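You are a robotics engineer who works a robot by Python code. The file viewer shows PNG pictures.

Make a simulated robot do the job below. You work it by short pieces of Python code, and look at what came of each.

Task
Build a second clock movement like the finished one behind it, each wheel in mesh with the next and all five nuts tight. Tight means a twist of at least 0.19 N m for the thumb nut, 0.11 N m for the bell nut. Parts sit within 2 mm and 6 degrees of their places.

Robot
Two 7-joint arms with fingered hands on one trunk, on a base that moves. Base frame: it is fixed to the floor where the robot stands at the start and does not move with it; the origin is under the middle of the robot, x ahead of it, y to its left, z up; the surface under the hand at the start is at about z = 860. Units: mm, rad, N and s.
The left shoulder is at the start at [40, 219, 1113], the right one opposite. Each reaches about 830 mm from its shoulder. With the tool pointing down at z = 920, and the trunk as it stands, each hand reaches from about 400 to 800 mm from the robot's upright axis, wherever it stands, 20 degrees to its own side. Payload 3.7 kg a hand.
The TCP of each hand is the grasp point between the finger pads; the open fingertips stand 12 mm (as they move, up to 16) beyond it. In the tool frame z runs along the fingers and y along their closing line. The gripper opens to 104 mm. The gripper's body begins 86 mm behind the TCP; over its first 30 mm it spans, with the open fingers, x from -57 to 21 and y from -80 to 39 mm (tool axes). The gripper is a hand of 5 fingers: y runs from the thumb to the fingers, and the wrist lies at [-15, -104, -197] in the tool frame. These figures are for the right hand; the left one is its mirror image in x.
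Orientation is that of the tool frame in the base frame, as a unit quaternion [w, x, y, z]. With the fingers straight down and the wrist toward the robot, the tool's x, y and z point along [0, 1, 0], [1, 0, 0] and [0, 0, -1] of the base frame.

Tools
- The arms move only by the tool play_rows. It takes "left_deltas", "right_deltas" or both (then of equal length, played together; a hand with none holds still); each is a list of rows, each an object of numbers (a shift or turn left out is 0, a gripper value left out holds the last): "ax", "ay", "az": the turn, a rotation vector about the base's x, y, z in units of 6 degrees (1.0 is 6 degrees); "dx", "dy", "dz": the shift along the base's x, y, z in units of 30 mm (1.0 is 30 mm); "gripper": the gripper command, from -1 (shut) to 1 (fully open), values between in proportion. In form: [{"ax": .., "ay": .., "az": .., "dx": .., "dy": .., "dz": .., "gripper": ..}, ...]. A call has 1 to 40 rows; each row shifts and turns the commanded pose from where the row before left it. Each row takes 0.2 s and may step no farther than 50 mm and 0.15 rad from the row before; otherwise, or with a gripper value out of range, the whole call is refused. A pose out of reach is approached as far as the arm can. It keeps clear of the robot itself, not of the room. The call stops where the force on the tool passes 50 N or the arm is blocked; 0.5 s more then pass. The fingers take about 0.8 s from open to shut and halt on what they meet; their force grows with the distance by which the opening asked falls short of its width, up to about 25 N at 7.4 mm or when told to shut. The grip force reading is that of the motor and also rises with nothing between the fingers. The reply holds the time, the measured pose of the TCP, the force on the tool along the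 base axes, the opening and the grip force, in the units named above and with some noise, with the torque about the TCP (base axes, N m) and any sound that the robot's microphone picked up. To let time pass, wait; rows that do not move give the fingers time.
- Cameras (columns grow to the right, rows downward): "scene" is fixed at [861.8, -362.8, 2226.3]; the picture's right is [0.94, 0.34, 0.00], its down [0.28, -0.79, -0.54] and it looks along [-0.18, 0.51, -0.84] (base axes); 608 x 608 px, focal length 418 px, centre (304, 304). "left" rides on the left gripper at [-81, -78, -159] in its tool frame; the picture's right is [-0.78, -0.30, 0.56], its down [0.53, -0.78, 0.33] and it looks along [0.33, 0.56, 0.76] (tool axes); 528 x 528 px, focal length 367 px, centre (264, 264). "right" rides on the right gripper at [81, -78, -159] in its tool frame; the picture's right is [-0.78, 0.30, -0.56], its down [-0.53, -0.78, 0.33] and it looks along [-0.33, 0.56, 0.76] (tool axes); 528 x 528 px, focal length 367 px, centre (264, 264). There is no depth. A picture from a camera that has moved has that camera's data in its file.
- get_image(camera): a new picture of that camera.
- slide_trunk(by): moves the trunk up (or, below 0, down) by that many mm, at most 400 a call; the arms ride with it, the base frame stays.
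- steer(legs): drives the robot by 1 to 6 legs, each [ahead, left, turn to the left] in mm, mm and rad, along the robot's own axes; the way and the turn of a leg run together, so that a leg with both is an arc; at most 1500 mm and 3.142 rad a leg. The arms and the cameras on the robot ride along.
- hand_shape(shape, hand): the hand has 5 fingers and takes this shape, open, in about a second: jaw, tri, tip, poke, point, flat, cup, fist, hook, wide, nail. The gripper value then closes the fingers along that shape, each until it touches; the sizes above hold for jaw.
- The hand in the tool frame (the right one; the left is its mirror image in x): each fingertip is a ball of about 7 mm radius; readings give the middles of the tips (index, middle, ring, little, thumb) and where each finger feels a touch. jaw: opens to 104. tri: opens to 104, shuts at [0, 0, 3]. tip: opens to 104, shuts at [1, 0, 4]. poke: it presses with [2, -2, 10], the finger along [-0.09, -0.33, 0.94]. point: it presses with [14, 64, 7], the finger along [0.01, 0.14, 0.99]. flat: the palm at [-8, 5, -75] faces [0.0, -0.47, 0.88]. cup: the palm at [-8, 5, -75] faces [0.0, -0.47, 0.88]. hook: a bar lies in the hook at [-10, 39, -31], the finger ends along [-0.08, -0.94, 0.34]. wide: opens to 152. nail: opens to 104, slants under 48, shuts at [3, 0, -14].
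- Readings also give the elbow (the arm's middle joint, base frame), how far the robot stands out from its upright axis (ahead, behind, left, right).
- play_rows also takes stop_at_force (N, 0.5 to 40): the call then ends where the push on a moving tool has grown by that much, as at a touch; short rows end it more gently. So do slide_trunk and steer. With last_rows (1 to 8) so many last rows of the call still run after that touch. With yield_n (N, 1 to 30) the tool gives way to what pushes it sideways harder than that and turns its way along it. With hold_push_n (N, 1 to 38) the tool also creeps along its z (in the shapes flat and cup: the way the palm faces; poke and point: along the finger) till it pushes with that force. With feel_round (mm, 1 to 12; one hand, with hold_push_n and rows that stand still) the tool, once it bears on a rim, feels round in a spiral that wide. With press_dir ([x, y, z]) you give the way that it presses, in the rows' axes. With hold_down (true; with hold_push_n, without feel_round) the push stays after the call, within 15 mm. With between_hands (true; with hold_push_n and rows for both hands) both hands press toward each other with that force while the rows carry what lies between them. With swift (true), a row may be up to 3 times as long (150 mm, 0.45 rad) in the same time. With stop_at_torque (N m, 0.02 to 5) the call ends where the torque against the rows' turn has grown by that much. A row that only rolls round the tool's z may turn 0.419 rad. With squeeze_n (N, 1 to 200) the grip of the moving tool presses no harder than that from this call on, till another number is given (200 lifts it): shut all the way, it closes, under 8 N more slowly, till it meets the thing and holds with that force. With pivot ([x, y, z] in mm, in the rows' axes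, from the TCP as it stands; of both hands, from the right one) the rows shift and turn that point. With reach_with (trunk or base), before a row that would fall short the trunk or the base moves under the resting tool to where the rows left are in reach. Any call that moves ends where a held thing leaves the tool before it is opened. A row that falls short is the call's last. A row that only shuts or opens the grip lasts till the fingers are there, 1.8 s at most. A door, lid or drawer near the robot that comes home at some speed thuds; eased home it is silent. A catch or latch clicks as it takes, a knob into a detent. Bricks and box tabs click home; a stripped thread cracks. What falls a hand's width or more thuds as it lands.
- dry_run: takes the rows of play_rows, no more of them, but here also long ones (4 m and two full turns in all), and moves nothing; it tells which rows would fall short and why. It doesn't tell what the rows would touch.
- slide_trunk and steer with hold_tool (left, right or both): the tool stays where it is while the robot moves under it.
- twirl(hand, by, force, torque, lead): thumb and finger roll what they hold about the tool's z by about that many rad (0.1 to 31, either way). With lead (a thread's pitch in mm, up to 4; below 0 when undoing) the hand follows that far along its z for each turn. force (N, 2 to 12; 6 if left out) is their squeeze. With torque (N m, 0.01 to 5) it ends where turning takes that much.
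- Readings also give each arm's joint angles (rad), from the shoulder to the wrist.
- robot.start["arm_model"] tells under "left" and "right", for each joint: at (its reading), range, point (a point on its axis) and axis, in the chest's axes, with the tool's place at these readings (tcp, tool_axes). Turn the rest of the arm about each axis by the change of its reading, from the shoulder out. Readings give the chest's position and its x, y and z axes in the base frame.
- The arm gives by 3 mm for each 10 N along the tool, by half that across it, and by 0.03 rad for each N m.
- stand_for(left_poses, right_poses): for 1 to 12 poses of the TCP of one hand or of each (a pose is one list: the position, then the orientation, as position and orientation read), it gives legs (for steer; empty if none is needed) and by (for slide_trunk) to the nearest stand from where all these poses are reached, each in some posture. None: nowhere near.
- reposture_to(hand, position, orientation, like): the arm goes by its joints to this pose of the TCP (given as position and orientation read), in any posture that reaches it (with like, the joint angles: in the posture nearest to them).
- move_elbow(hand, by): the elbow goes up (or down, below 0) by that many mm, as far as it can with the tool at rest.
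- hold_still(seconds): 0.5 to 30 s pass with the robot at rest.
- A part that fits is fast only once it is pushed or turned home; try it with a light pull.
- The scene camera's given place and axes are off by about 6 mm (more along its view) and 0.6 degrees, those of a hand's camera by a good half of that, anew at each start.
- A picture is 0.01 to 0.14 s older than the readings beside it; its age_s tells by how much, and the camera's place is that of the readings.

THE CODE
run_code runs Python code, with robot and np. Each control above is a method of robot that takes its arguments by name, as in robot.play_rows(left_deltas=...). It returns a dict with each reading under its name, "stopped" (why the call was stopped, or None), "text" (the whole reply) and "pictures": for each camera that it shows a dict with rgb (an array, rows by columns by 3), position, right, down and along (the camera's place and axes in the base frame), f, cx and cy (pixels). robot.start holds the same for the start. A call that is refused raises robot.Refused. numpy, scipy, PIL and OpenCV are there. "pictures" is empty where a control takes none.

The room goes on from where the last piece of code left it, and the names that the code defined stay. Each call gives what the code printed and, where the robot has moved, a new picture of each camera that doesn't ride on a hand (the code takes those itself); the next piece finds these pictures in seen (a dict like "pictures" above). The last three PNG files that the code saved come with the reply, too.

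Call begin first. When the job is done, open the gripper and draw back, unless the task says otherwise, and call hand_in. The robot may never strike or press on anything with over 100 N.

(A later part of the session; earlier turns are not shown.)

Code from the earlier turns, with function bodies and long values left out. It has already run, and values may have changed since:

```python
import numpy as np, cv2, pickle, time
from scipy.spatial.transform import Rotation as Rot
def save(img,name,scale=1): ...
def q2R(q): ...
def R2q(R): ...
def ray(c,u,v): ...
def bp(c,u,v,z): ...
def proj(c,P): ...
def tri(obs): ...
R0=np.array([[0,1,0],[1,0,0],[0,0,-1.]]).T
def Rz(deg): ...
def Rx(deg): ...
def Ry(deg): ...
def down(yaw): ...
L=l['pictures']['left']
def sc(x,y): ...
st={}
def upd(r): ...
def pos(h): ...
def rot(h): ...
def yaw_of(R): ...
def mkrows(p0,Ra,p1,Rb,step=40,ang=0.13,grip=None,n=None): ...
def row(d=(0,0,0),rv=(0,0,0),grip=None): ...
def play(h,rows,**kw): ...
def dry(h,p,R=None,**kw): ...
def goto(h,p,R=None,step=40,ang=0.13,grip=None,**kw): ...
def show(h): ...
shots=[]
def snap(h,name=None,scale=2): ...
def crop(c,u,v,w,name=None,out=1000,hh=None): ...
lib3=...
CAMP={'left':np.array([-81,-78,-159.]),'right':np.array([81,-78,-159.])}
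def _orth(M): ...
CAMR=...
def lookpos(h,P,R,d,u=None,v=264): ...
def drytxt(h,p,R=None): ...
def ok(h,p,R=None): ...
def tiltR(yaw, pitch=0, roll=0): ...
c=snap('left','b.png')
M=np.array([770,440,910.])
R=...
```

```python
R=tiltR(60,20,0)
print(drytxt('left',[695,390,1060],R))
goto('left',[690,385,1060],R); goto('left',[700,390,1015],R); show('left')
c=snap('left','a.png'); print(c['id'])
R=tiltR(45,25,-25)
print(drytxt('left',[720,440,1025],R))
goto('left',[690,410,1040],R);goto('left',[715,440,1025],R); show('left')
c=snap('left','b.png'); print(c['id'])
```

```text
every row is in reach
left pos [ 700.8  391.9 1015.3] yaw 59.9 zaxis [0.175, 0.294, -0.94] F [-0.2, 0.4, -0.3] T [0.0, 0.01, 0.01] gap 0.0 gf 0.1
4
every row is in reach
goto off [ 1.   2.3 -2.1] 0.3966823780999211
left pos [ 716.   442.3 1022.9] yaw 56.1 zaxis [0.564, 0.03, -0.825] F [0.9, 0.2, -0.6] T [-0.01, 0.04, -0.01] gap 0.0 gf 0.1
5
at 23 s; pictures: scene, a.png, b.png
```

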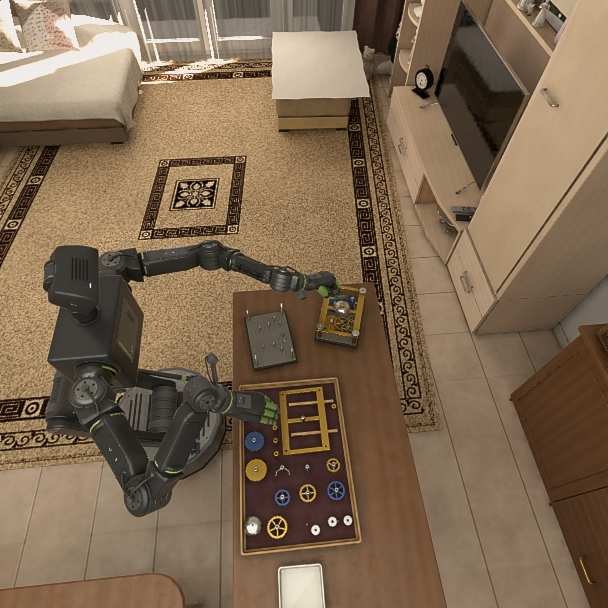

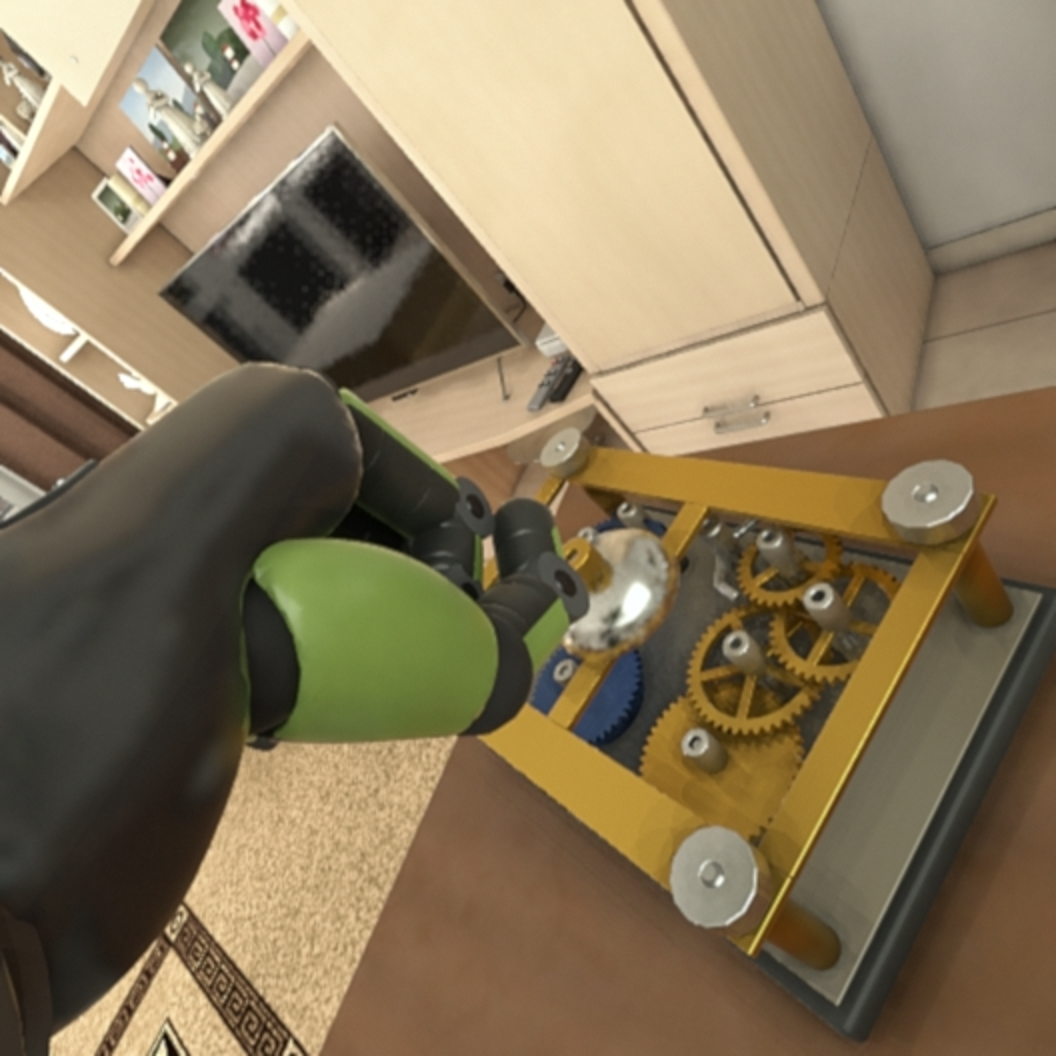

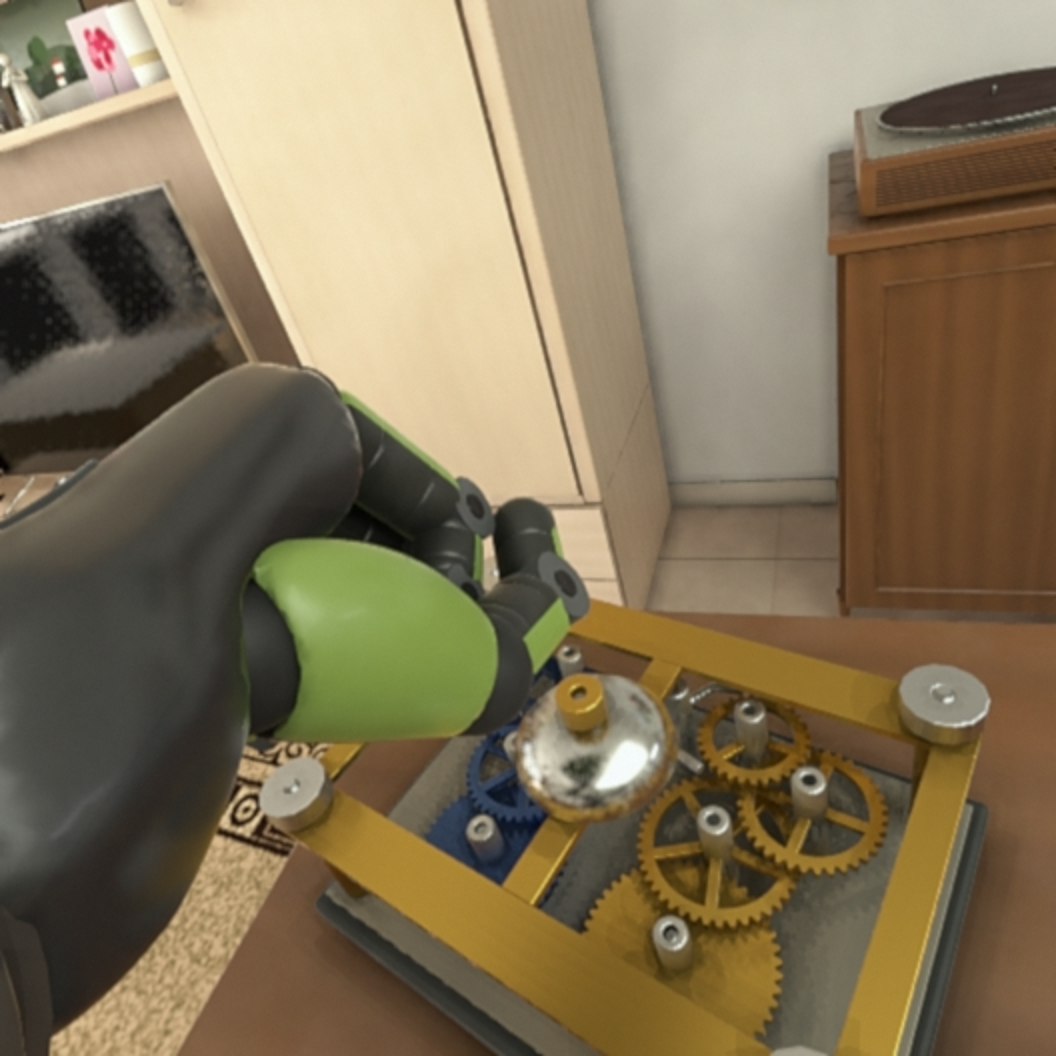

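```python
goto('left',[640,420,1070],tiltR(25,10,0))
B=np.array([528,285,880.])
ids=[]
for yaw,pi,ro,d,u,v in [(25,0,0,270,400,330),(-20,0,0,270,400,330),(-60,0,0,270,400,330),(-20,-10,-15,290,400,400),(20,20,0,260,400,300),(60,0,0,270,400,330)]:
    R=tiltR(yaw,pi,ro);p=lookpos('left',B,R,d,u,v)
    p[2]=max(p[2],985)
    t=drytxt('left',p,R); print(yaw,pi,ro,p,t[:130])
```

```text
25 0 0 [510.03 327.01 985.  ] every row is in reach
-20 0 0 [545.   327.42 985.  ] every row is in reach
-60 0 0 [568.29 306.56 985.  ] every row is in reach
-20 -10 -15 [598.38 309.49 985.  ] every row is in reach
20 20 0 [471.04 325.18 985.  ] every row is in reach
60 0 0 [489.18 309.11 985.  ] every row is in reach
at 25 s; pictures: scene
```

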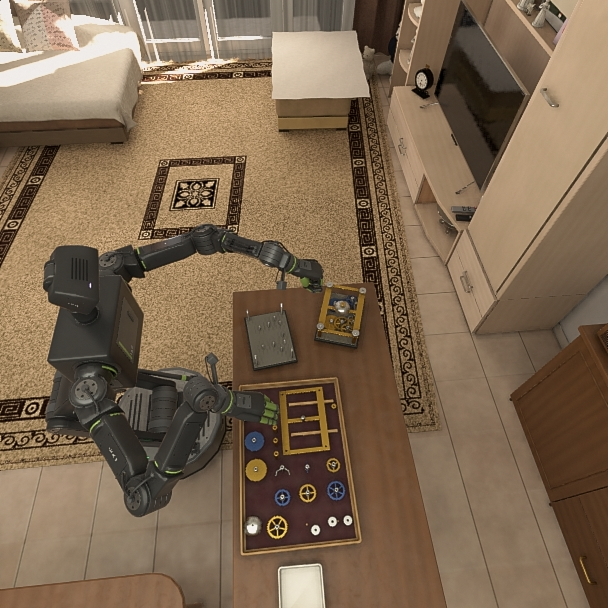

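```python
def still(t=0.5): return upd(robot.hold_still(seconds=t))
def grid(ims,name,cols=2,scale=1):
    ims=[np.asarray(i).astype(np.uint8) for i in ims]
    while len(ims)%cols: ims.append(np.zeros_like(ims[0]))
    save(np.vstack([np.hstack(ims[i:i+cols]) for i in range(0,len(ims),cols)]),name,scale)
goto('left',[530,340,1040],down(25))
cs=[]
for yaw,pi,ro,d,u,v in [(60,0,0,270,400,330),(20,20,0,260,400,300),(25,0,0,270,400,330),(-20,0,0,270,400,330),(-60,0,0,270,400,330),(-20,-10,-15,290,400,400)]:
    R=tiltR(yaw,pi,ro);p=lookpos('left',B,R,d,u,v)
    p[2]=max(p[2],990)
    goto('left',p,R); still(); c=snap('left'); cs.append(c); print(c['id'],pos('left'),st['left_joint angles'],st['left_elbow'])
grid([c['rgb'] for c in cs],'a.png',3)
for i in range(4):
    c=robot.get_image(camera='left')['pictures']['left']; print(c['position'].tolist(),c['along'].tolist())
save(cs[3]['rgb'],'b.png',2)
```

```text
goto off [0.02 2.79 2.7 ] 0.48945232176764636
6 [490.8 311.8 993.4] [1.644, 0.367, -1.426, 1.714, 1.026, -1.915, 1.796] [223.1, 454.1, 1140.0]
goto off [-1.64 -0.98 -3.2 ] 0.26997752664893176
7 [469.3 324.1 987. ] [1.646, 0.745, -1.581, 2.192, 0.658, -1.384, 1.456] [129.4, 524.9, 1131.4]
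8 [511.2 328.1 990.2] [1.695, 0.55, -1.503, 1.749, 1.098, -1.435, 1.211] [180.1, 492.3, 1148.8]
9 [545.2 327.7 990. ] [1.597, 0.557, -1.379, 1.461, 1.503, -1.127, 0.12] [180.4, 497.5, 1120.7]
10 [567.6 305.2 990.6] [1.583, 0.302, -1.278, 0.932, 1.902, -1.386, -0.867] [237.5, 441.4, 1113.8]
11 [599.5 312.3 990.5] [1.63, 0.168, -1.365, 0.672, 1.82, -1.358, -0.246] [261.4, 406.5, 1137.5]
[541.4, 297.0, 1176.4] [0.4269, -0.049, -0.903]
[541.4, 297.0, 1176.4] [0.4269, -0.049, -0.903]
[541.4, 297.0, 1176.4] [0.4269, -0.049, -0.903]
[541.4, 297.0, 1176.4] [0.4269, -0.049, -0.903]
at 39 s; pictures: scene, a.png, b.png
```

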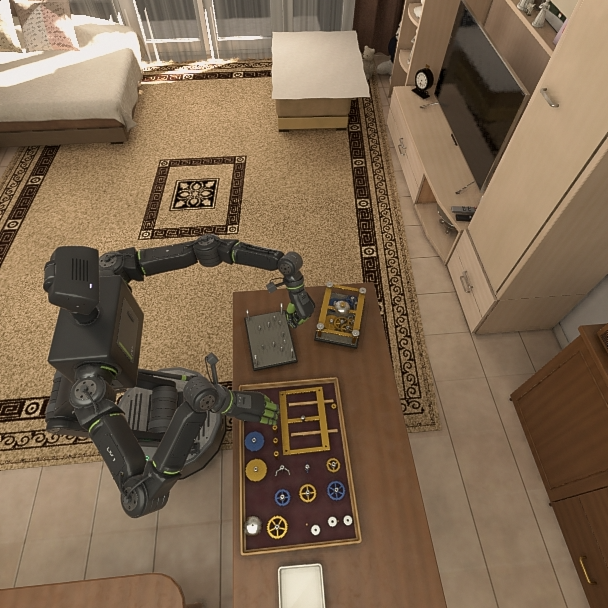

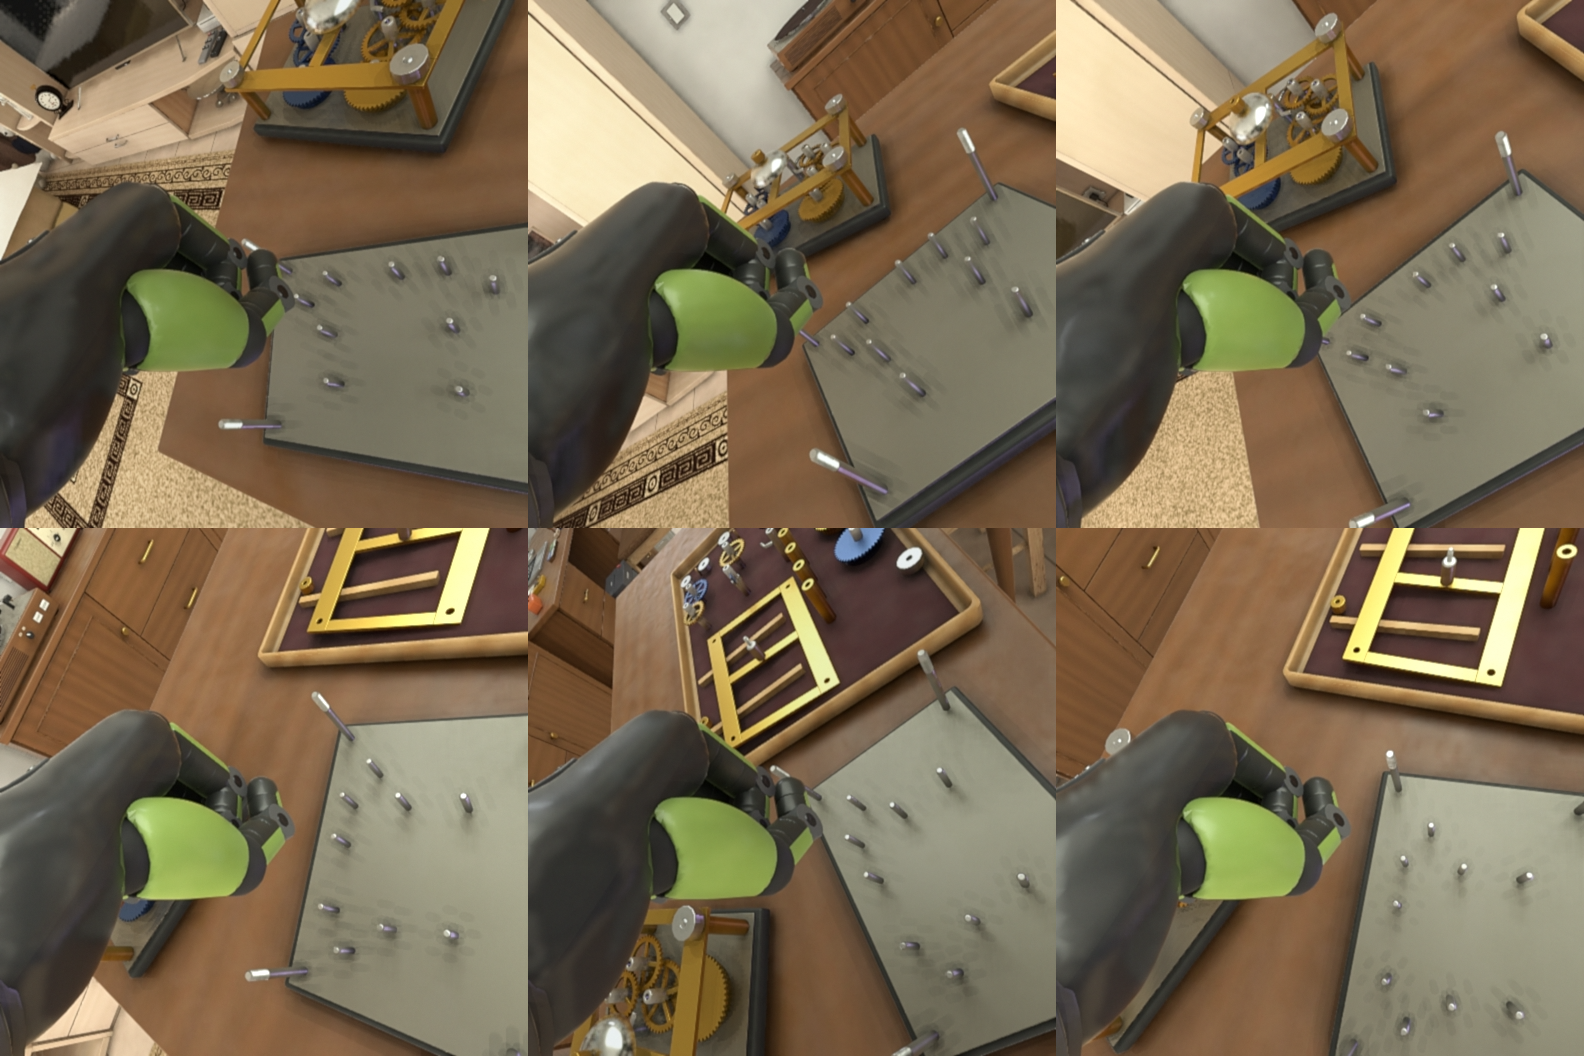

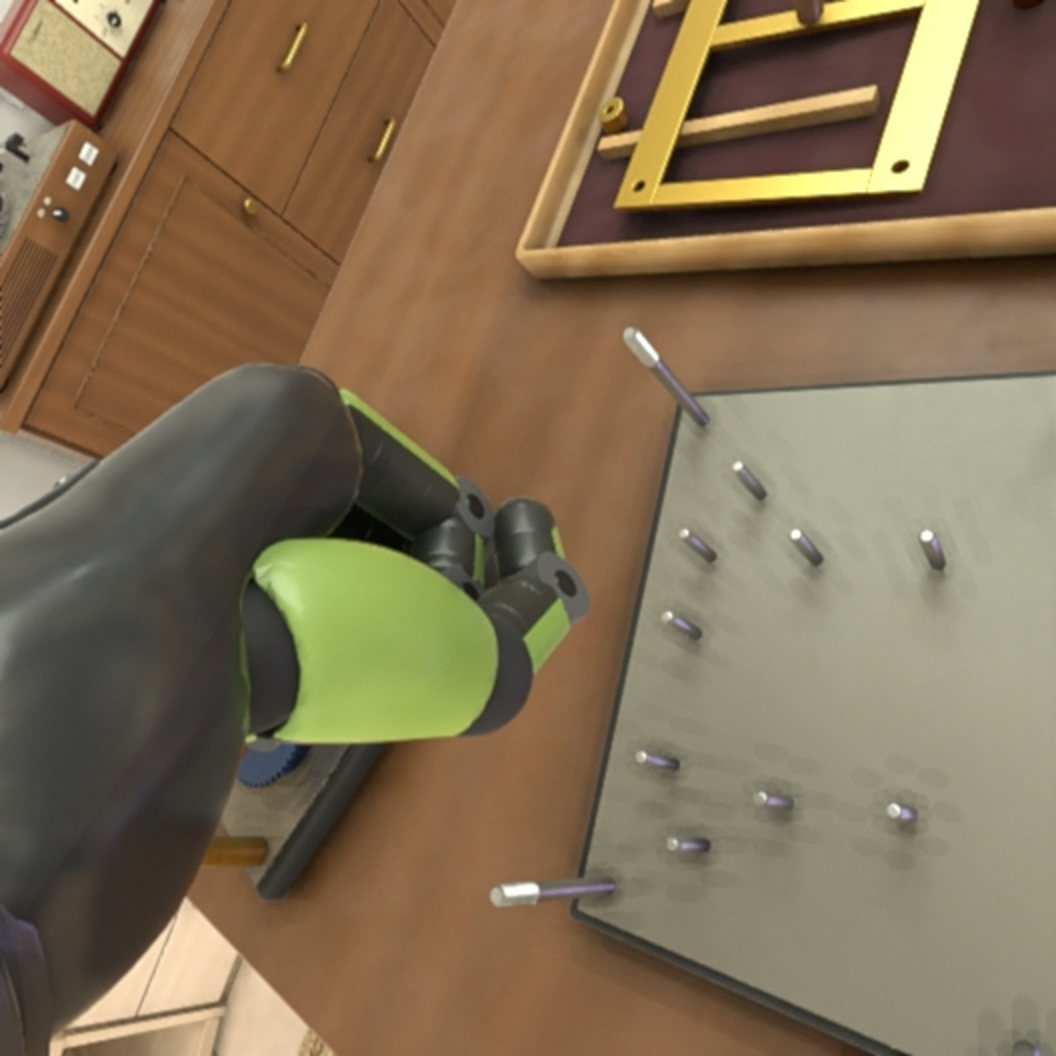

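```python
lib4=r'''
def crop(c,u,v,w,name=None,out=1000,hh=None):
    hh=w if hh is None else hh
    s=out/(2*w)
    M=np.array([[s,0,s*(0.5+w-u)-0.5],[0,s,s*(0.5+hh-v)-0.5]])
    im=cv2.warpAffine(np.asarray(c['rgb']).astype(np.uint8),M,(out,int(round(2*hh*s))),flags=cv2.INTER_CUBIC)
    if name: save(im,name)
    return im
def still(t=0.5): return upd(robot.hold_still(seconds=t))
def grid(ims,name,cols=2,scale=1):
    ims=[np.asarray(i).astype(np.uint8) for i in ims]
    while len(ims)%cols: ims.append(np.zeros_like(ims[0]))
    save(np.vstack([np.hstack(ims[i:i+cols]) for i in range(0,len(ims),cols)]),name,scale)
'''
open('/workdir/lib4.py','w').write(lib4); exec(lib4)
p9=dict(Y1=(927,537),Y2=(797,535),Y3=(738,467),Y4=(686,535),A=(669,617),F=(642,758),B3=(673,845),B2=(762,799),B1=(895,811))
p11=dict(Y1=(1529,877),Y2=(1464,868),Y3=(1431,828),Y4=(1403,860),A=(1397,904),F=(1386,979),B3=(1407,1025),B2=(1452,1006),B1=(1519,1014))
p8=dict(Y1=(1545,338),Y2=(1495,289),Y3=(1502,236),Y4=(1453,246),A=(1416,274),F=(1363,316),B3=(1350,353),B2=(1389,366),B1=(1429,411))
PIN={}
for k in p9:
    P,res=tri([(shots[9],p9[k][0]/2,p9[k][1]/2),(shots[11],p11[k][0]-1056,p11[k][1]-528),(shots[8],p8[k][0]-1056,p8[k][1])]);PIN[k]=P;print(k,P,res)
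ims=[]
for i in range(6,12):
    for k in PIN:
        u,v=proj(shots[i],PIN[k]); im=crop(shots[i],u,v,14,out=168); cv2.drawMarker(im,(84,84),(255,0,0),cv2.MARKER_CROSS,10,1); ims.append(im)
grid(ims,'a.png',9)
```

```text
Y1 [518.45 234.58 915.58] [[-1.6, 1.0], [1.4, 2.1], [2.8, -2.0]]
Y2 [549.35 256.5  916.03] [[-1.2, 1.2], [1.3, 2.1], [2.4, -2.5]]
Y3 [582.59 249.34 916.71] [[-1.2, 1.4], [1.1, 0.7], [1.7, -1.7]]
Y4 [581.71 279.35 915.93] [[-1.5, 0.6], [0.8, 1.5], [2.1, -1.2]]
A [564.68 304.57 918.05] [[-1.3, -0.3], [0.4, 2.7], [2.3, -1.0]]
F [538.57 344.22 918.36] [[-0.9, -1.7], [-0.1, 5.5], [2.8, -1.3]]
B3 [512.93 354.24 917.75] [[-0.2, -3.0], [-0.3, 7.9], [3.0, -1.6]]
B2 [503.25 325.37 916.48] [[-1.9, -1.1], [0.6, 4.0], [2.7, -0.5]]
B1 [476.7  300.99 914.07] [[-2.0, -1.2], [0.6, 3.2], [2.3, 0.1]]
at 39 s; pictures: a.png
```

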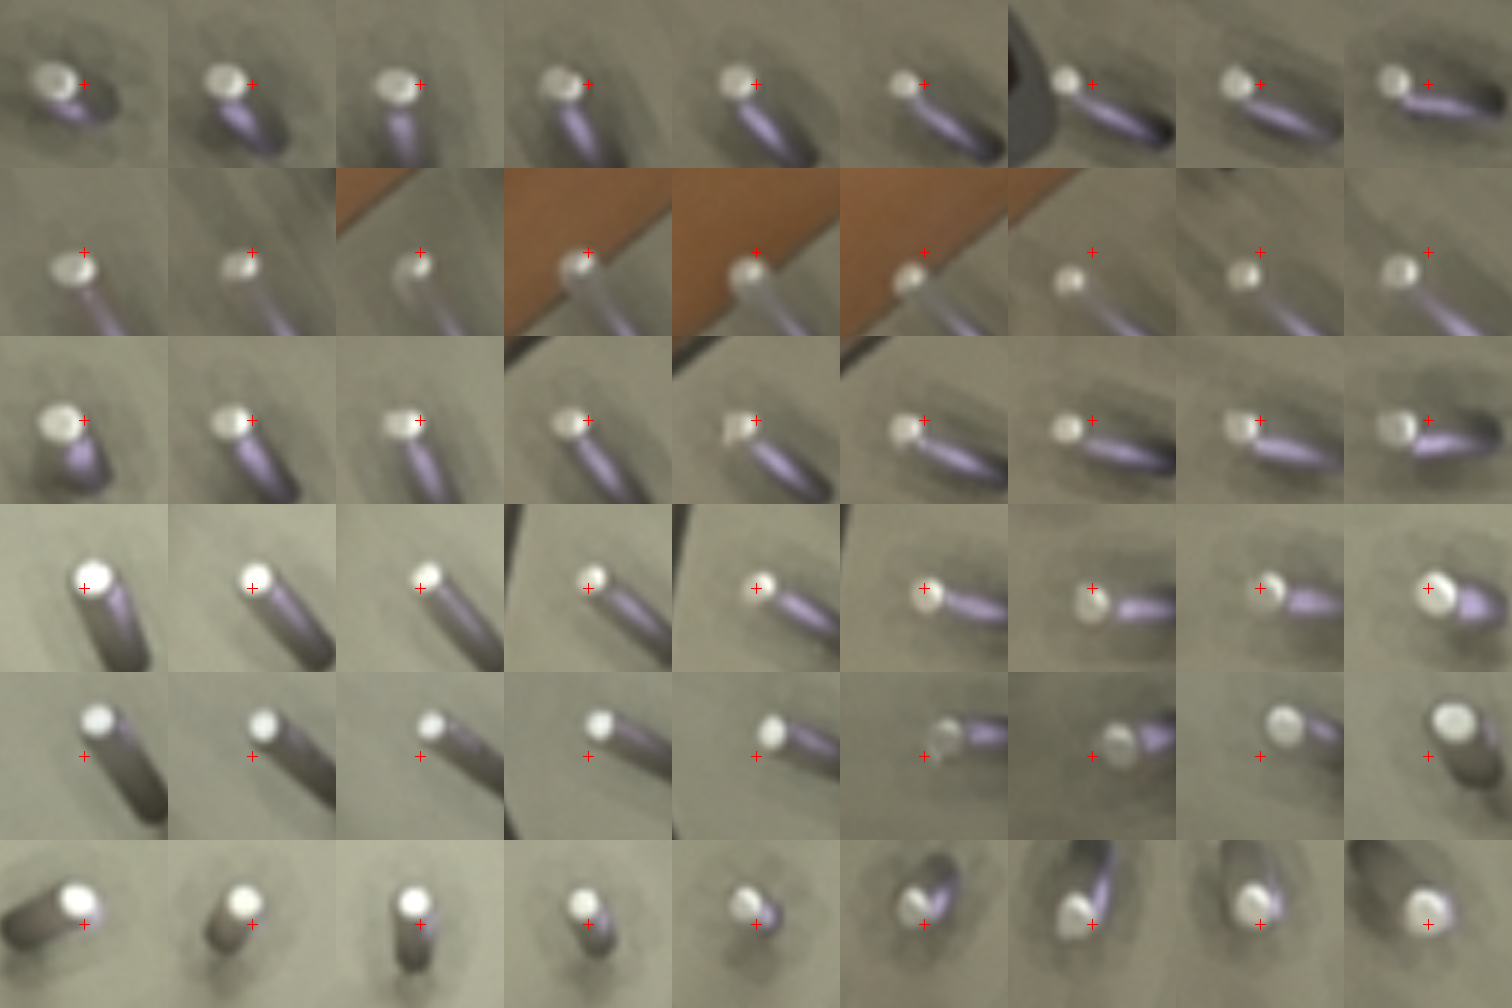

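```python
lib5=r'''
from scipy.optimize import least_squares
from scipy.sparse import lil_matrix
if 'CAL' not in globals(): CAL={'left':np.zeros(11),'right':np.zeros(11),'scene':np.zeros(11)}
# cal: t(3, cam axes), rv(3, deg, cam axes), df, k1, k2, dcx, dcy
def campose(c,cal=None,dp=None):
    cal=CAL[c['hand']] if cal is None else cal
    R=c.get('_R')
    if R is None:
        R=c['_R']=_orth(np.array([c['right'],c['down'],c['along']]).T)
    p=np.array(c['position'],float)
    if dp is None: dp=c.get('dp')
    p=p+R@cal[:3]; R=R@Rot.from_rotvec(np.radians(cal[3:6])).as_matrix()
    if dp is not None:
        p=p+dp[:3]; R=Rot.from_rotvec(np.radians(dp[3:])).as_matrix()@R
    return p,R
def proj(c,P,cal=None,dp=None):
    cal=CAL[c['hand']] if cal is None else cal
    p,R=campose(c,cal,dp); d=(np.asarray(P,float)-p)@R
    xy=d[...,:2]/d[...,2:]; r2=np.minimum((xy**2).sum(-1,keepdims=True),2.5)
    return xy*(1+cal[7]*r2+cal[8]*r2*r2)*(c['f']+cal[6])+np.array([c['cx']+cal[9],c['cy']+cal[10]])
def ray(c,u,v):
    cal=CAL[c['hand']]; p,R=campose(c)
    xd=np.stack([np.asarray(u)-c['cx']-cal[9],np.asarray(v)-c['cy']-cal[10]],-1)/(c['f']+cal[6]); x=xd.copy()
    for i in range(12):
        r2=(x**2).sum(-1,keepdims=True); x=xd/(1+cal[7]*r2+cal[8]*r2*r2)
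    d=np.concatenate([x,np.ones_like(x[...,:1])],-1)@R.T
    return d/np.linalg.norm(d,axis=-1,keepdims=True)
def bp(c,u,v,z):
    d=ray(c,u,v); p=campose(c)[0]; return p+d*(z-p[2])/d[...,2:]
def tri(obs):
    A=np.zeros((3,3));b=np.zeros(3)
    for c,u,v in obs:
        d=ray(c,u,v);M=np.eye(3)-np.outer(d,d);A+=M;b+=M@campose(c)[0]
    P=np.linalg.solve(A+1e-12*np.eye(3),b)
    return P,[np.round(proj(c,P)-[u,v],1).tolist() for c,u,v in obs]
def gray(c): return cv2.cvtColor(np.asarray(c['rgb']).astype(np.uint8),cv2.COLOR_RGB2GRAY).astype(np.float32)
def blob(c,u,v,r=5,sign=1,search=6,frac=0.5):
    # centroid of a bright (sign 1) or dark (-1) spot near (u,v)
    S=4; w=search+r+3
    im=crop(c,u,v,w,out=2*w*S).astype(np.float32)
    g=sign*(im[...,1] if sign>0 else im.mean(-1))
    d=cv2.GaussianBlur(g,(0,0),r*S*0.45)-cv2.GaussianBlur(g,(0,0),r*S*1.2)
    yy,xx=np.mgrid[:g.shape[0],:g.shape[1]]+0.5
    m=np.hypot(xx-w*S,yy-w*S)<=search*S
    j=np.unravel_index(np.argmax(np.where(m,d,-1e9)),d.shape); x,y=xx[j],yy[j]
    for it in range(3):
        rr=np.hypot(xx-x,yy-y); inn=rr<r*S*1.15
        hi=np.percentile(g[rr<r*S*0.6],60); lo=np.percentile(g[(rr>r*S*1.1)&(rr<r*S*1.6)],50)
        wt=np.clip((g-lo)/(hi-lo+1e-6)*4-(4*frac-0.5),0,1)*inn
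        if wt.sum()==0: break
        x=(wt*xx).sum()/wt.sum(); y=(wt*yy).sum()/wt.sum()
    return np.array([u-w+x/S,v-w+y/S])
def ba(tracks,hands,free=(0,1,2,3,4,5,6,7),sp=0.3,sr=0.05,fs=0.7,apply=True,verbose=True):
    # tracks: list of lists of (shot id,u,v)
    ids=sorted({o[0] for t in tracks for o in t}); ix={s:i for i,s in enumerate(ids)}
    free=list(free); nf=len(free); nh=len(hands); ns=len(ids); n=len(tracks)
    P0=np.array([tri([(shots[s],u,v) for s,u,v in t])[0] for t in tracks])
    per={s:([],[]) for s in ids}
    for j,t in enumerate(tracks):
        for s,u,v in t: per[s][0].append(j); per[s][1].append((u,v))
    per={s:(np.array(a),np.array(b)) for s,(a,b) in per.items()}
    sig=np.array([4,4,4,.6,.6,.6,6,.2,.1,3,3])
    def un(x):
        cal={h:CAL[h].copy() for h in CAL}
        for i,h in enumerate(hands): cal[h][free]=x[i*nf:(i+1)*nf]
        return cal,x[nh*nf:nh*nf+6*ns].reshape(-1,6),x[nh*nf+6*ns:].reshape(-1,3)
    def f(x):
        cal,dp,P=un(x); out=[]
        for s in ids: out.append(((proj(shots[s],P[per[s][0]],cal[shots[s]['hand']],dp[ix[s]])-per[s][1])/fs).ravel())
        e=np.concatenate(out); e=np.sign(e)*np.sqrt(2*np.log1p(e*e/2))
        return np.concatenate([e,(dp/np.array([sp]*3+[sr]*3)).ravel()]+[cal[h][free]/sig[free] for h in hands])
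    x0=np.concatenate([CAL[h][free] for h in hands]+[np.zeros(6*ns),P0.ravel()])
    m=len(f(x0)); J=lil_matrix((m,len(x0)),dtype=int); k=0
    for s in ids:
        for j in per[s][0]:
            J[k:k+2,:nh*nf]=1; J[k:k+2,nh*nf+6*ix[s]:nh*nf+6*ix[s]+6]=1; J[k:k+2,nh*nf+6*ns+3*j:nh*nf+6*ns+3*j+3]=1; k+=2
    for i in range(6*ns): J[k+i,nh*nf+i]=1
    for i in range(nh*nf): J[k+6*ns+i,i]=1
    from scipy.optimize._numdiff import approx_derivative, group_columns
    import scipy.sparse as sps, scipy.sparse.linalg as spl
    J=J.tocsr(); G=group_columns(J); x=x0; lam=1e-4; e=f(x)
    for it in range(40):
        Jx=approx_derivative(f,x,method='2-point',abs_step=1e-5,sparsity=(J,G)); H=(Jx.T@Jx).tocsc(); g=Jx.T@e
        for tr in range(8):
            dx=-spl.spsolve(H+sps.diags(H.diagonal()*lam+1e-12).tocsc(),g); e2=f(x+dx)
            if e2@e2<e@e: break
            lam*=10
        else: break
        imp=e@e-e2@e2; x=x+dx; e=e2; lam=max(lam/10,1e-9)
        if imp<1e-3: break
    cal,dp,P=un(x)
    err=[np.array([np.linalg.norm(proj(shots[s],P[j],cal[shots[s]['hand']],dp[ix[s]])-[u,v]) for s,u,v in t]) for j,t in enumerate(tracks)]
    if verbose:
        C=spl.splu((H+1e-10*sps.eye(H.shape[0])).tocsc()); sd=[np.sqrt(C.solve(np.eye(1,len(x),i).ravel())[i]) for i in range(nh*nf)]
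        for i,h in enumerate(hands): print(h,np.round(cal[h],3).tolist(),'sd',np.round(sd[i*nf:(i+1)*nf],3).tolist())
        print('median err',np.median(np.concatenate(err)),'n',n,'dp rms',np.round(np.sqrt((dp**2).mean(0)),3).tolist())
    if apply:
        for h in hands: CAL[h]=cal[h]
    return P,err,dict(zip(ids,dp))
def sift_tracks(ids,masks,tol=9,ratio=0.8):
    sift=cv2.SIFT_create(contrastThreshold=0.015); F={}
    for s in ids:
        k,d=sift.detectAndCompute(gray(shots[s]).astype(np.uint8),masks[shots[s]['hand']])
        F[s]=(np.array([p.pt for p in k])+0.25,d)
    par={}
    def find(a):
        while par.setdefault(a,a)!=a: a=par[a]
        return a
    bf=cv2.BFMatcher()
    for i,a in enumerate(ids):
        for b in ids[i+1:]:
            for m,m2 in bf.knnMatch(F[a][1],F[b][1],k=2):
                if m.distance<ratio*m2.distance:
                    P,res=tri([(shots[a],*F[a][0][m.queryIdx]),(shots[b],*F[b][0][m.trainIdx])])
                    dep=(P-shots[a]['position'])@shots[a]['along']
                    if np.abs(res).max()<tol and 120<dep<6000: par[find((a,m.queryIdx))]=find((b,m.trainIdx))
    T={}
    for k in list(par): T.setdefault(find(k),[]).append(k)
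    out=[]
    for t in T.values():
        if len({s for s,_ in t})==len(t) and len(t)>=2:
            t=[(s,*F[s][0][j]) for s,j in t]
            P,res=tri([(shots[s],u,v) for s,u,v in t])
            if np.abs(res).max()<tol: out.append(t)
    return out
'''
open('/workdir/lib5.py','w').write(lib5); exec(lib5)
mL=np.full((528,528),255,np.uint8); cv2.fillPoly(mL,[np.array([(0,245),(120,170),(180,180),(290,245),(305,310),(250,380),(125,385),(90,480),(20,528),(0,528)])],0)
masks={'left':mL,'right':mL[:,::-1].copy()}
t0=time.time()
T=sift_tracks(list(range(2,12)),masks); print(len(T),np.bincount([len(t) for t in T]),time.time()-t0)
PT=[]
for k in PIN:
    t=[]
    for i in range(6,12):
        u,v=proj(shots[i],PIN[k]); t.append((i,*blob(shots[i],u,v,r=3.3,search=7)))
    PT.append(t)
P,err,dps=ba(PT+T,['left']); print(time.time()-t0)
for k,p,e in zip(PIN,P,err): print(k,p,e)
for s in dps: print(s,dps[s])
```

```text
768 [  0   0 662  96   8   1   1] 2.6460564136505127
Traceback (most recent call last):
  File "code14", line 138, in <module>
    u,v=proj(shots[i],PIN[k]); t.append((i,*blob(shots[i],u,v,r=3.3,search=7)))
                                            ~~~~^^^^^^^^^^^^^^^^^^^^^^^^^^^^^
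cv2.error: OpenCV(4.12.0) :-1: error: (-5:Bad argument) in function 'warpAffine'
> Overload resolution failed:
>  - Can't parse 'dsize'. Sequence item with index 0 has a wrong type
>  - Can't parse 'dsize'. Sequence item with index 0 has a wrong type
at 39 s; pictures: none, as the robot has not moved
```

```python
lib5=lib5.replace("S=4; w=search+r+3","S=4; w=int(np.ceil(search+1.7*r+1))"); open('/workdir/lib5.py','w').write(lib5); exec(lib5)
t0=time.time()
PT=[]
for k in PIN:
    t=[]
    for i in range(6,12):
        u,v=proj(shots[i],PIN[k]); t.append((i,*blob(shots[i],u,v,r=3.3,search=7)))
    PT.append(t)
P,err,dps=ba(PT+T,['left']); print(time.time()-t0)
for k,p,e in zip(PIN,P,err): print(k,p,e)
for s in dps: print(s,dps[s])
```

```text
left [2.232, 2.737, 0.973, -0.374, 0.222, -0.071, 0.346, 0.0, 0.0, 0.0, 0.0] sd [0.337, 0.37, 0.548, 0.054, 0.053, 0.047, 0.511, 0.002]
median err 0.15260456588659538 n 777 dp rms [0.29, 0.336, 0.192, 0.047, 0.037, 0.035]
4.920935869216919
Y1 [515.26 233.83 911.22] [0.32 0.37 0.13 0.19 0.15 0.14]
Y2 [546.62 256.14 911.  ] [0.13 0.37 0.15 0.05 0.16 0.26]
Y3 [580.24 248.65 910.9 ] [0.14 0.31 0.14 0.22 0.26 0.31]
Y4 [578.92 279.12 910.93] [0.41 0.27 0.05 0.14 0.14 0.31]
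A [562.27 305.17 910.8 ] [0.33 0.44 0.29 0.02 0.22 0.47]
F [535.05 345.4  911.59] [0.09 0.64 0.2  0.52 0.52 0.33]
B3 [508.95 356.41 911.26] [0.08 0.31 0.06 0.5  0.62 0.17]
B2 [499.2  325.62 911.08] [0.29 0.12 0.15 0.73 0.21 0.12]
B1 [472.31 301.18 910.97] [0.32 0.4  0.58 0.36 0.21 0.2 ]
2 [ 0.46  0.01  0.26 -0.01 -0.03  0.01]
3 [0.32 0.46 0.29 0.09 0.05 0.08]
4 [-0.58 -0.13 -0.18  0.03  0.05 -0.01]
5 [-0.08 -0.16 -0.05 -0.03 -0.03  0.01]
6 [-0.16  0.46  0.26  0.01  0.03  0.04]
7 [ 0.27 -0.48 -0.11 -0.06 -0.07 -0.03]
8 [ 0.12 -0.5  -0.09 -0.05 -0.01 -0.04]
9 [-0.04 -0.21 -0.27 -0.06 -0.   -0.03]
10 [-0.07  0.27  0.03  0.02  0.01  0.02]
11 [-0.24  0.28 -0.14  0.04 -0.   -0.01]
at 39 s; pictures: none, as the robot has not moved
```

```python
CAL['left'][6:]=0
TL=PT+T
P,err,dps=ba(TL,['left'],free=range(6))
for k,p in zip(PIN,P): PIN[k]=p
goto('left',[520,400,1060],down(10)); goto('left',[400,540,1060],down(25))
upd(robot.hand_shape(shape='fist',hand='right'))
TA=np.radians(25); nvec=np.array([np.cos(TA),np.sin(TA),0]); tvec=np.array([-np.sin(TA),np.cos(TA),0])
def nt(n,t,z): return n*nvec+t*tvec+np.array([0,0,z])
plan=[((640,-250),25,0,0,290,130,330),((640,-250),70,0,0,290,130,330),((640,-250),0,15,0,280,130,300),((600,-420),25,0,0,270,130,330),((600,-420),60,0,0,270,130,330),((600,-420),-10,0,0,270,130,330),((700,-500),0,15,0,270,130,300),((560,-520),0,0,0,270,130,330)]
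for (n,t),yaw,pi,ro,d,u,v in plan:
    R=tiltR(yaw,pi,ro);p=lookpos('right',nt(n,t,880),R,d,u,v); p[2]=max(p[2],980)
    print(yaw,pi,ro,p,drytxt('right',p,R)[:130])
```

```text
left [2.215, 2.753, 1.146, -0.365, 0.226, -0.069, 0.0, 0.0, 0.0, 0.0, 0.0] sd [0.337, 0.37, 0.483, 0.051, 0.053, 0.046]
median err 0.15227724332872947 n 777 dp rms [0.286, 0.335, 0.191, 0.049, 0.038, 0.035]
goto off [-1.9 -3.8  1.5] 0.5770380146942264
goto off [ 0.5  2.9 -3.4] 0.4727275263695271
25 0 0 [699.05   3.95 996.17] every row is in reach
70 0 0 [723.39  25.1  996.17] right hand would fall short: row 5, 6, 7 (row 5: joint 7 at its end (1 is at the shoulder); short by 22.0 mm and 0.105 rad; anothe
0 15 0 [640.58 -10.36 980.  ] every row is in reach
25 0 0 [ 740.96 -167.06  980.  ] every row is in reach
60 0 0 [ 760.34 -148.55  980.  ] right hand would fall short: row 3, 4, 5, 6 (row 3: joint 7 at its end (1 is at the shoulder); short by 9.0 mm and 0.035 rad; anot
-10 0 0 [ 714.47 -171.12  980.  ] every row is in reach
0 15 0 [ 806.38 -212.54  980.  ] every row is in reach
0 0 0 [ 728.23 -279.17  980.  ] every row is in reach
at 44 s; pictures: scene
```

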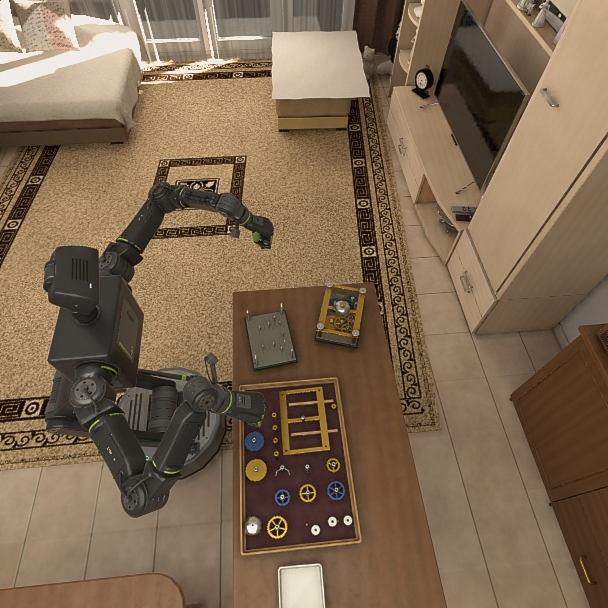

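```python
goto('right',nt(560,-330,1110),down(25))
j=list(st['right_joint angles']); print(j)
like=j[:4]+[j[4]+np.pi,-j[5],j[6]+np.pi]; print(like)
try:
    r=upd(robot.reposture_to(hand='right',position=pos('right').tolist(),orientation=R2q(down(25)),like=like)); print(r['stopped'],st['right_joint angles']); show('right')
except robot.Refused as e: print('refused',e)
```

```text
[1.576, 1.04, -0.908, 1.765, -1.871, 1.726, -2.539]
[1.576, 1.04, -0.908, 1.765, 1.2705926535897931, -1.726, 0.602592653589793]
None [1.602, 1.051, -0.941, 1.765, 1.286, -1.707, 0.607]
right pos [ 646.4  -62.3 1109. ] yaw 24.9 zaxis [0.003, 0.005, -1.0] F [-0.3, -0.1, -0.4] T [0.04, 0.0, -0.01] gap 0.3 gf 0.0
at 50 s; pictures: scene
```

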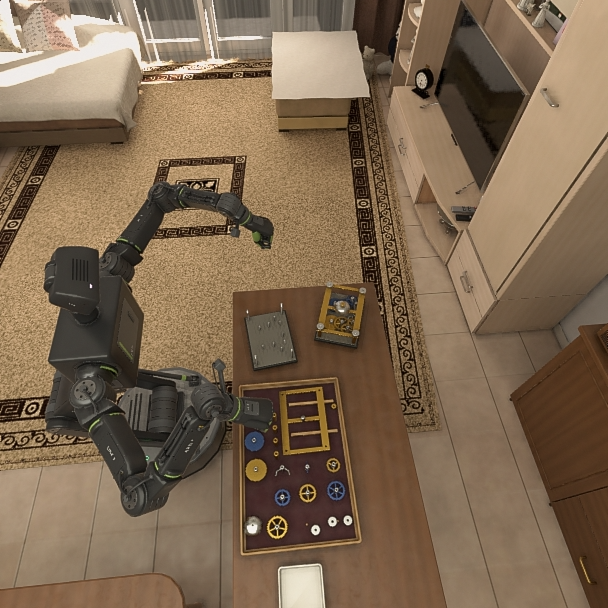

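```python
cs=[]
for (n,t),yaw,pi,ro,d,u,v in [plan[i] for i in (2,0,1,4,3,5,7,6)]:
    R=tiltR(yaw,pi,ro);p=lookpos('right',nt(n,t,880),R,d,u,v); p[2]=max(p[2],985)
    tx=drytxt('right',p,R)
    if not tx.startswith('every'): print('skip',yaw,tx[:150]); continue
    goto('right',p,R); still(); c=snap('right'); cs.append(c); print(c['id'],pos('right'),st['right_joint angles'],st['right_elbow'])
grid([c['rgb'] for c in cs],'a.png',3)
save(cs[-3]['rgb'],'b.png',2);save(cs[-1]['rgb'],'c.png',2)
```

```text
goto off [-2.48  0.26  1.9 ] 0.47263825662220915
12 [637.7 -11.7 986. ] [1.323, 0.969, -1.133, 2.126, 0.651, -1.747, 1.349] [463.0, -298.5, 1071.0]
13 [699.3   5.4 996.5] [1.396, 0.915, -1.056, 1.649, 1.075, -1.442, 0.649] [475.2, -283.4, 1084.2]
14 [726.   24.8 995.1] [1.401, 0.78, -0.97, 1.194, 1.531, -1.379, -0.435] [489.3, -239.6, 1086.3]
15 [ 759.3 -145.9  983.8] [1.389, 1.056, -0.972, 1.084, 1.637, -1.393, -0.62] [455.3, -322.9, 1091.6]
16 [ 742.  -167.6  987.1] [1.323, 1.248, -1.0, 1.499, 1.316, -1.265, 0.218] [418.1, -369.0, 1093.2]
17 [ 715.2 -172.5  985.6] [1.323, 1.234, -1.026, 1.731, 0.965, -1.557, 1.0] [419.3, -368.6, 1092.7]
18 [ 728.1 -278.6  985.5] [1.25, 1.452, -0.972, 1.578, 1.187, -1.3, 0.553] [368.3, -415.7, 1103.2]
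goto off [-4.88  0.64 -2.7 ] 0.3089300431244957
19 [ 801.5 -211.9  982.5] [1.169, 1.267, -0.953, 1.534, 0.855, -1.089, 0.747] [410.1, -378.1, 1084.4]
at 66 s; pictures: scene, a.png, b.png, c.png
```

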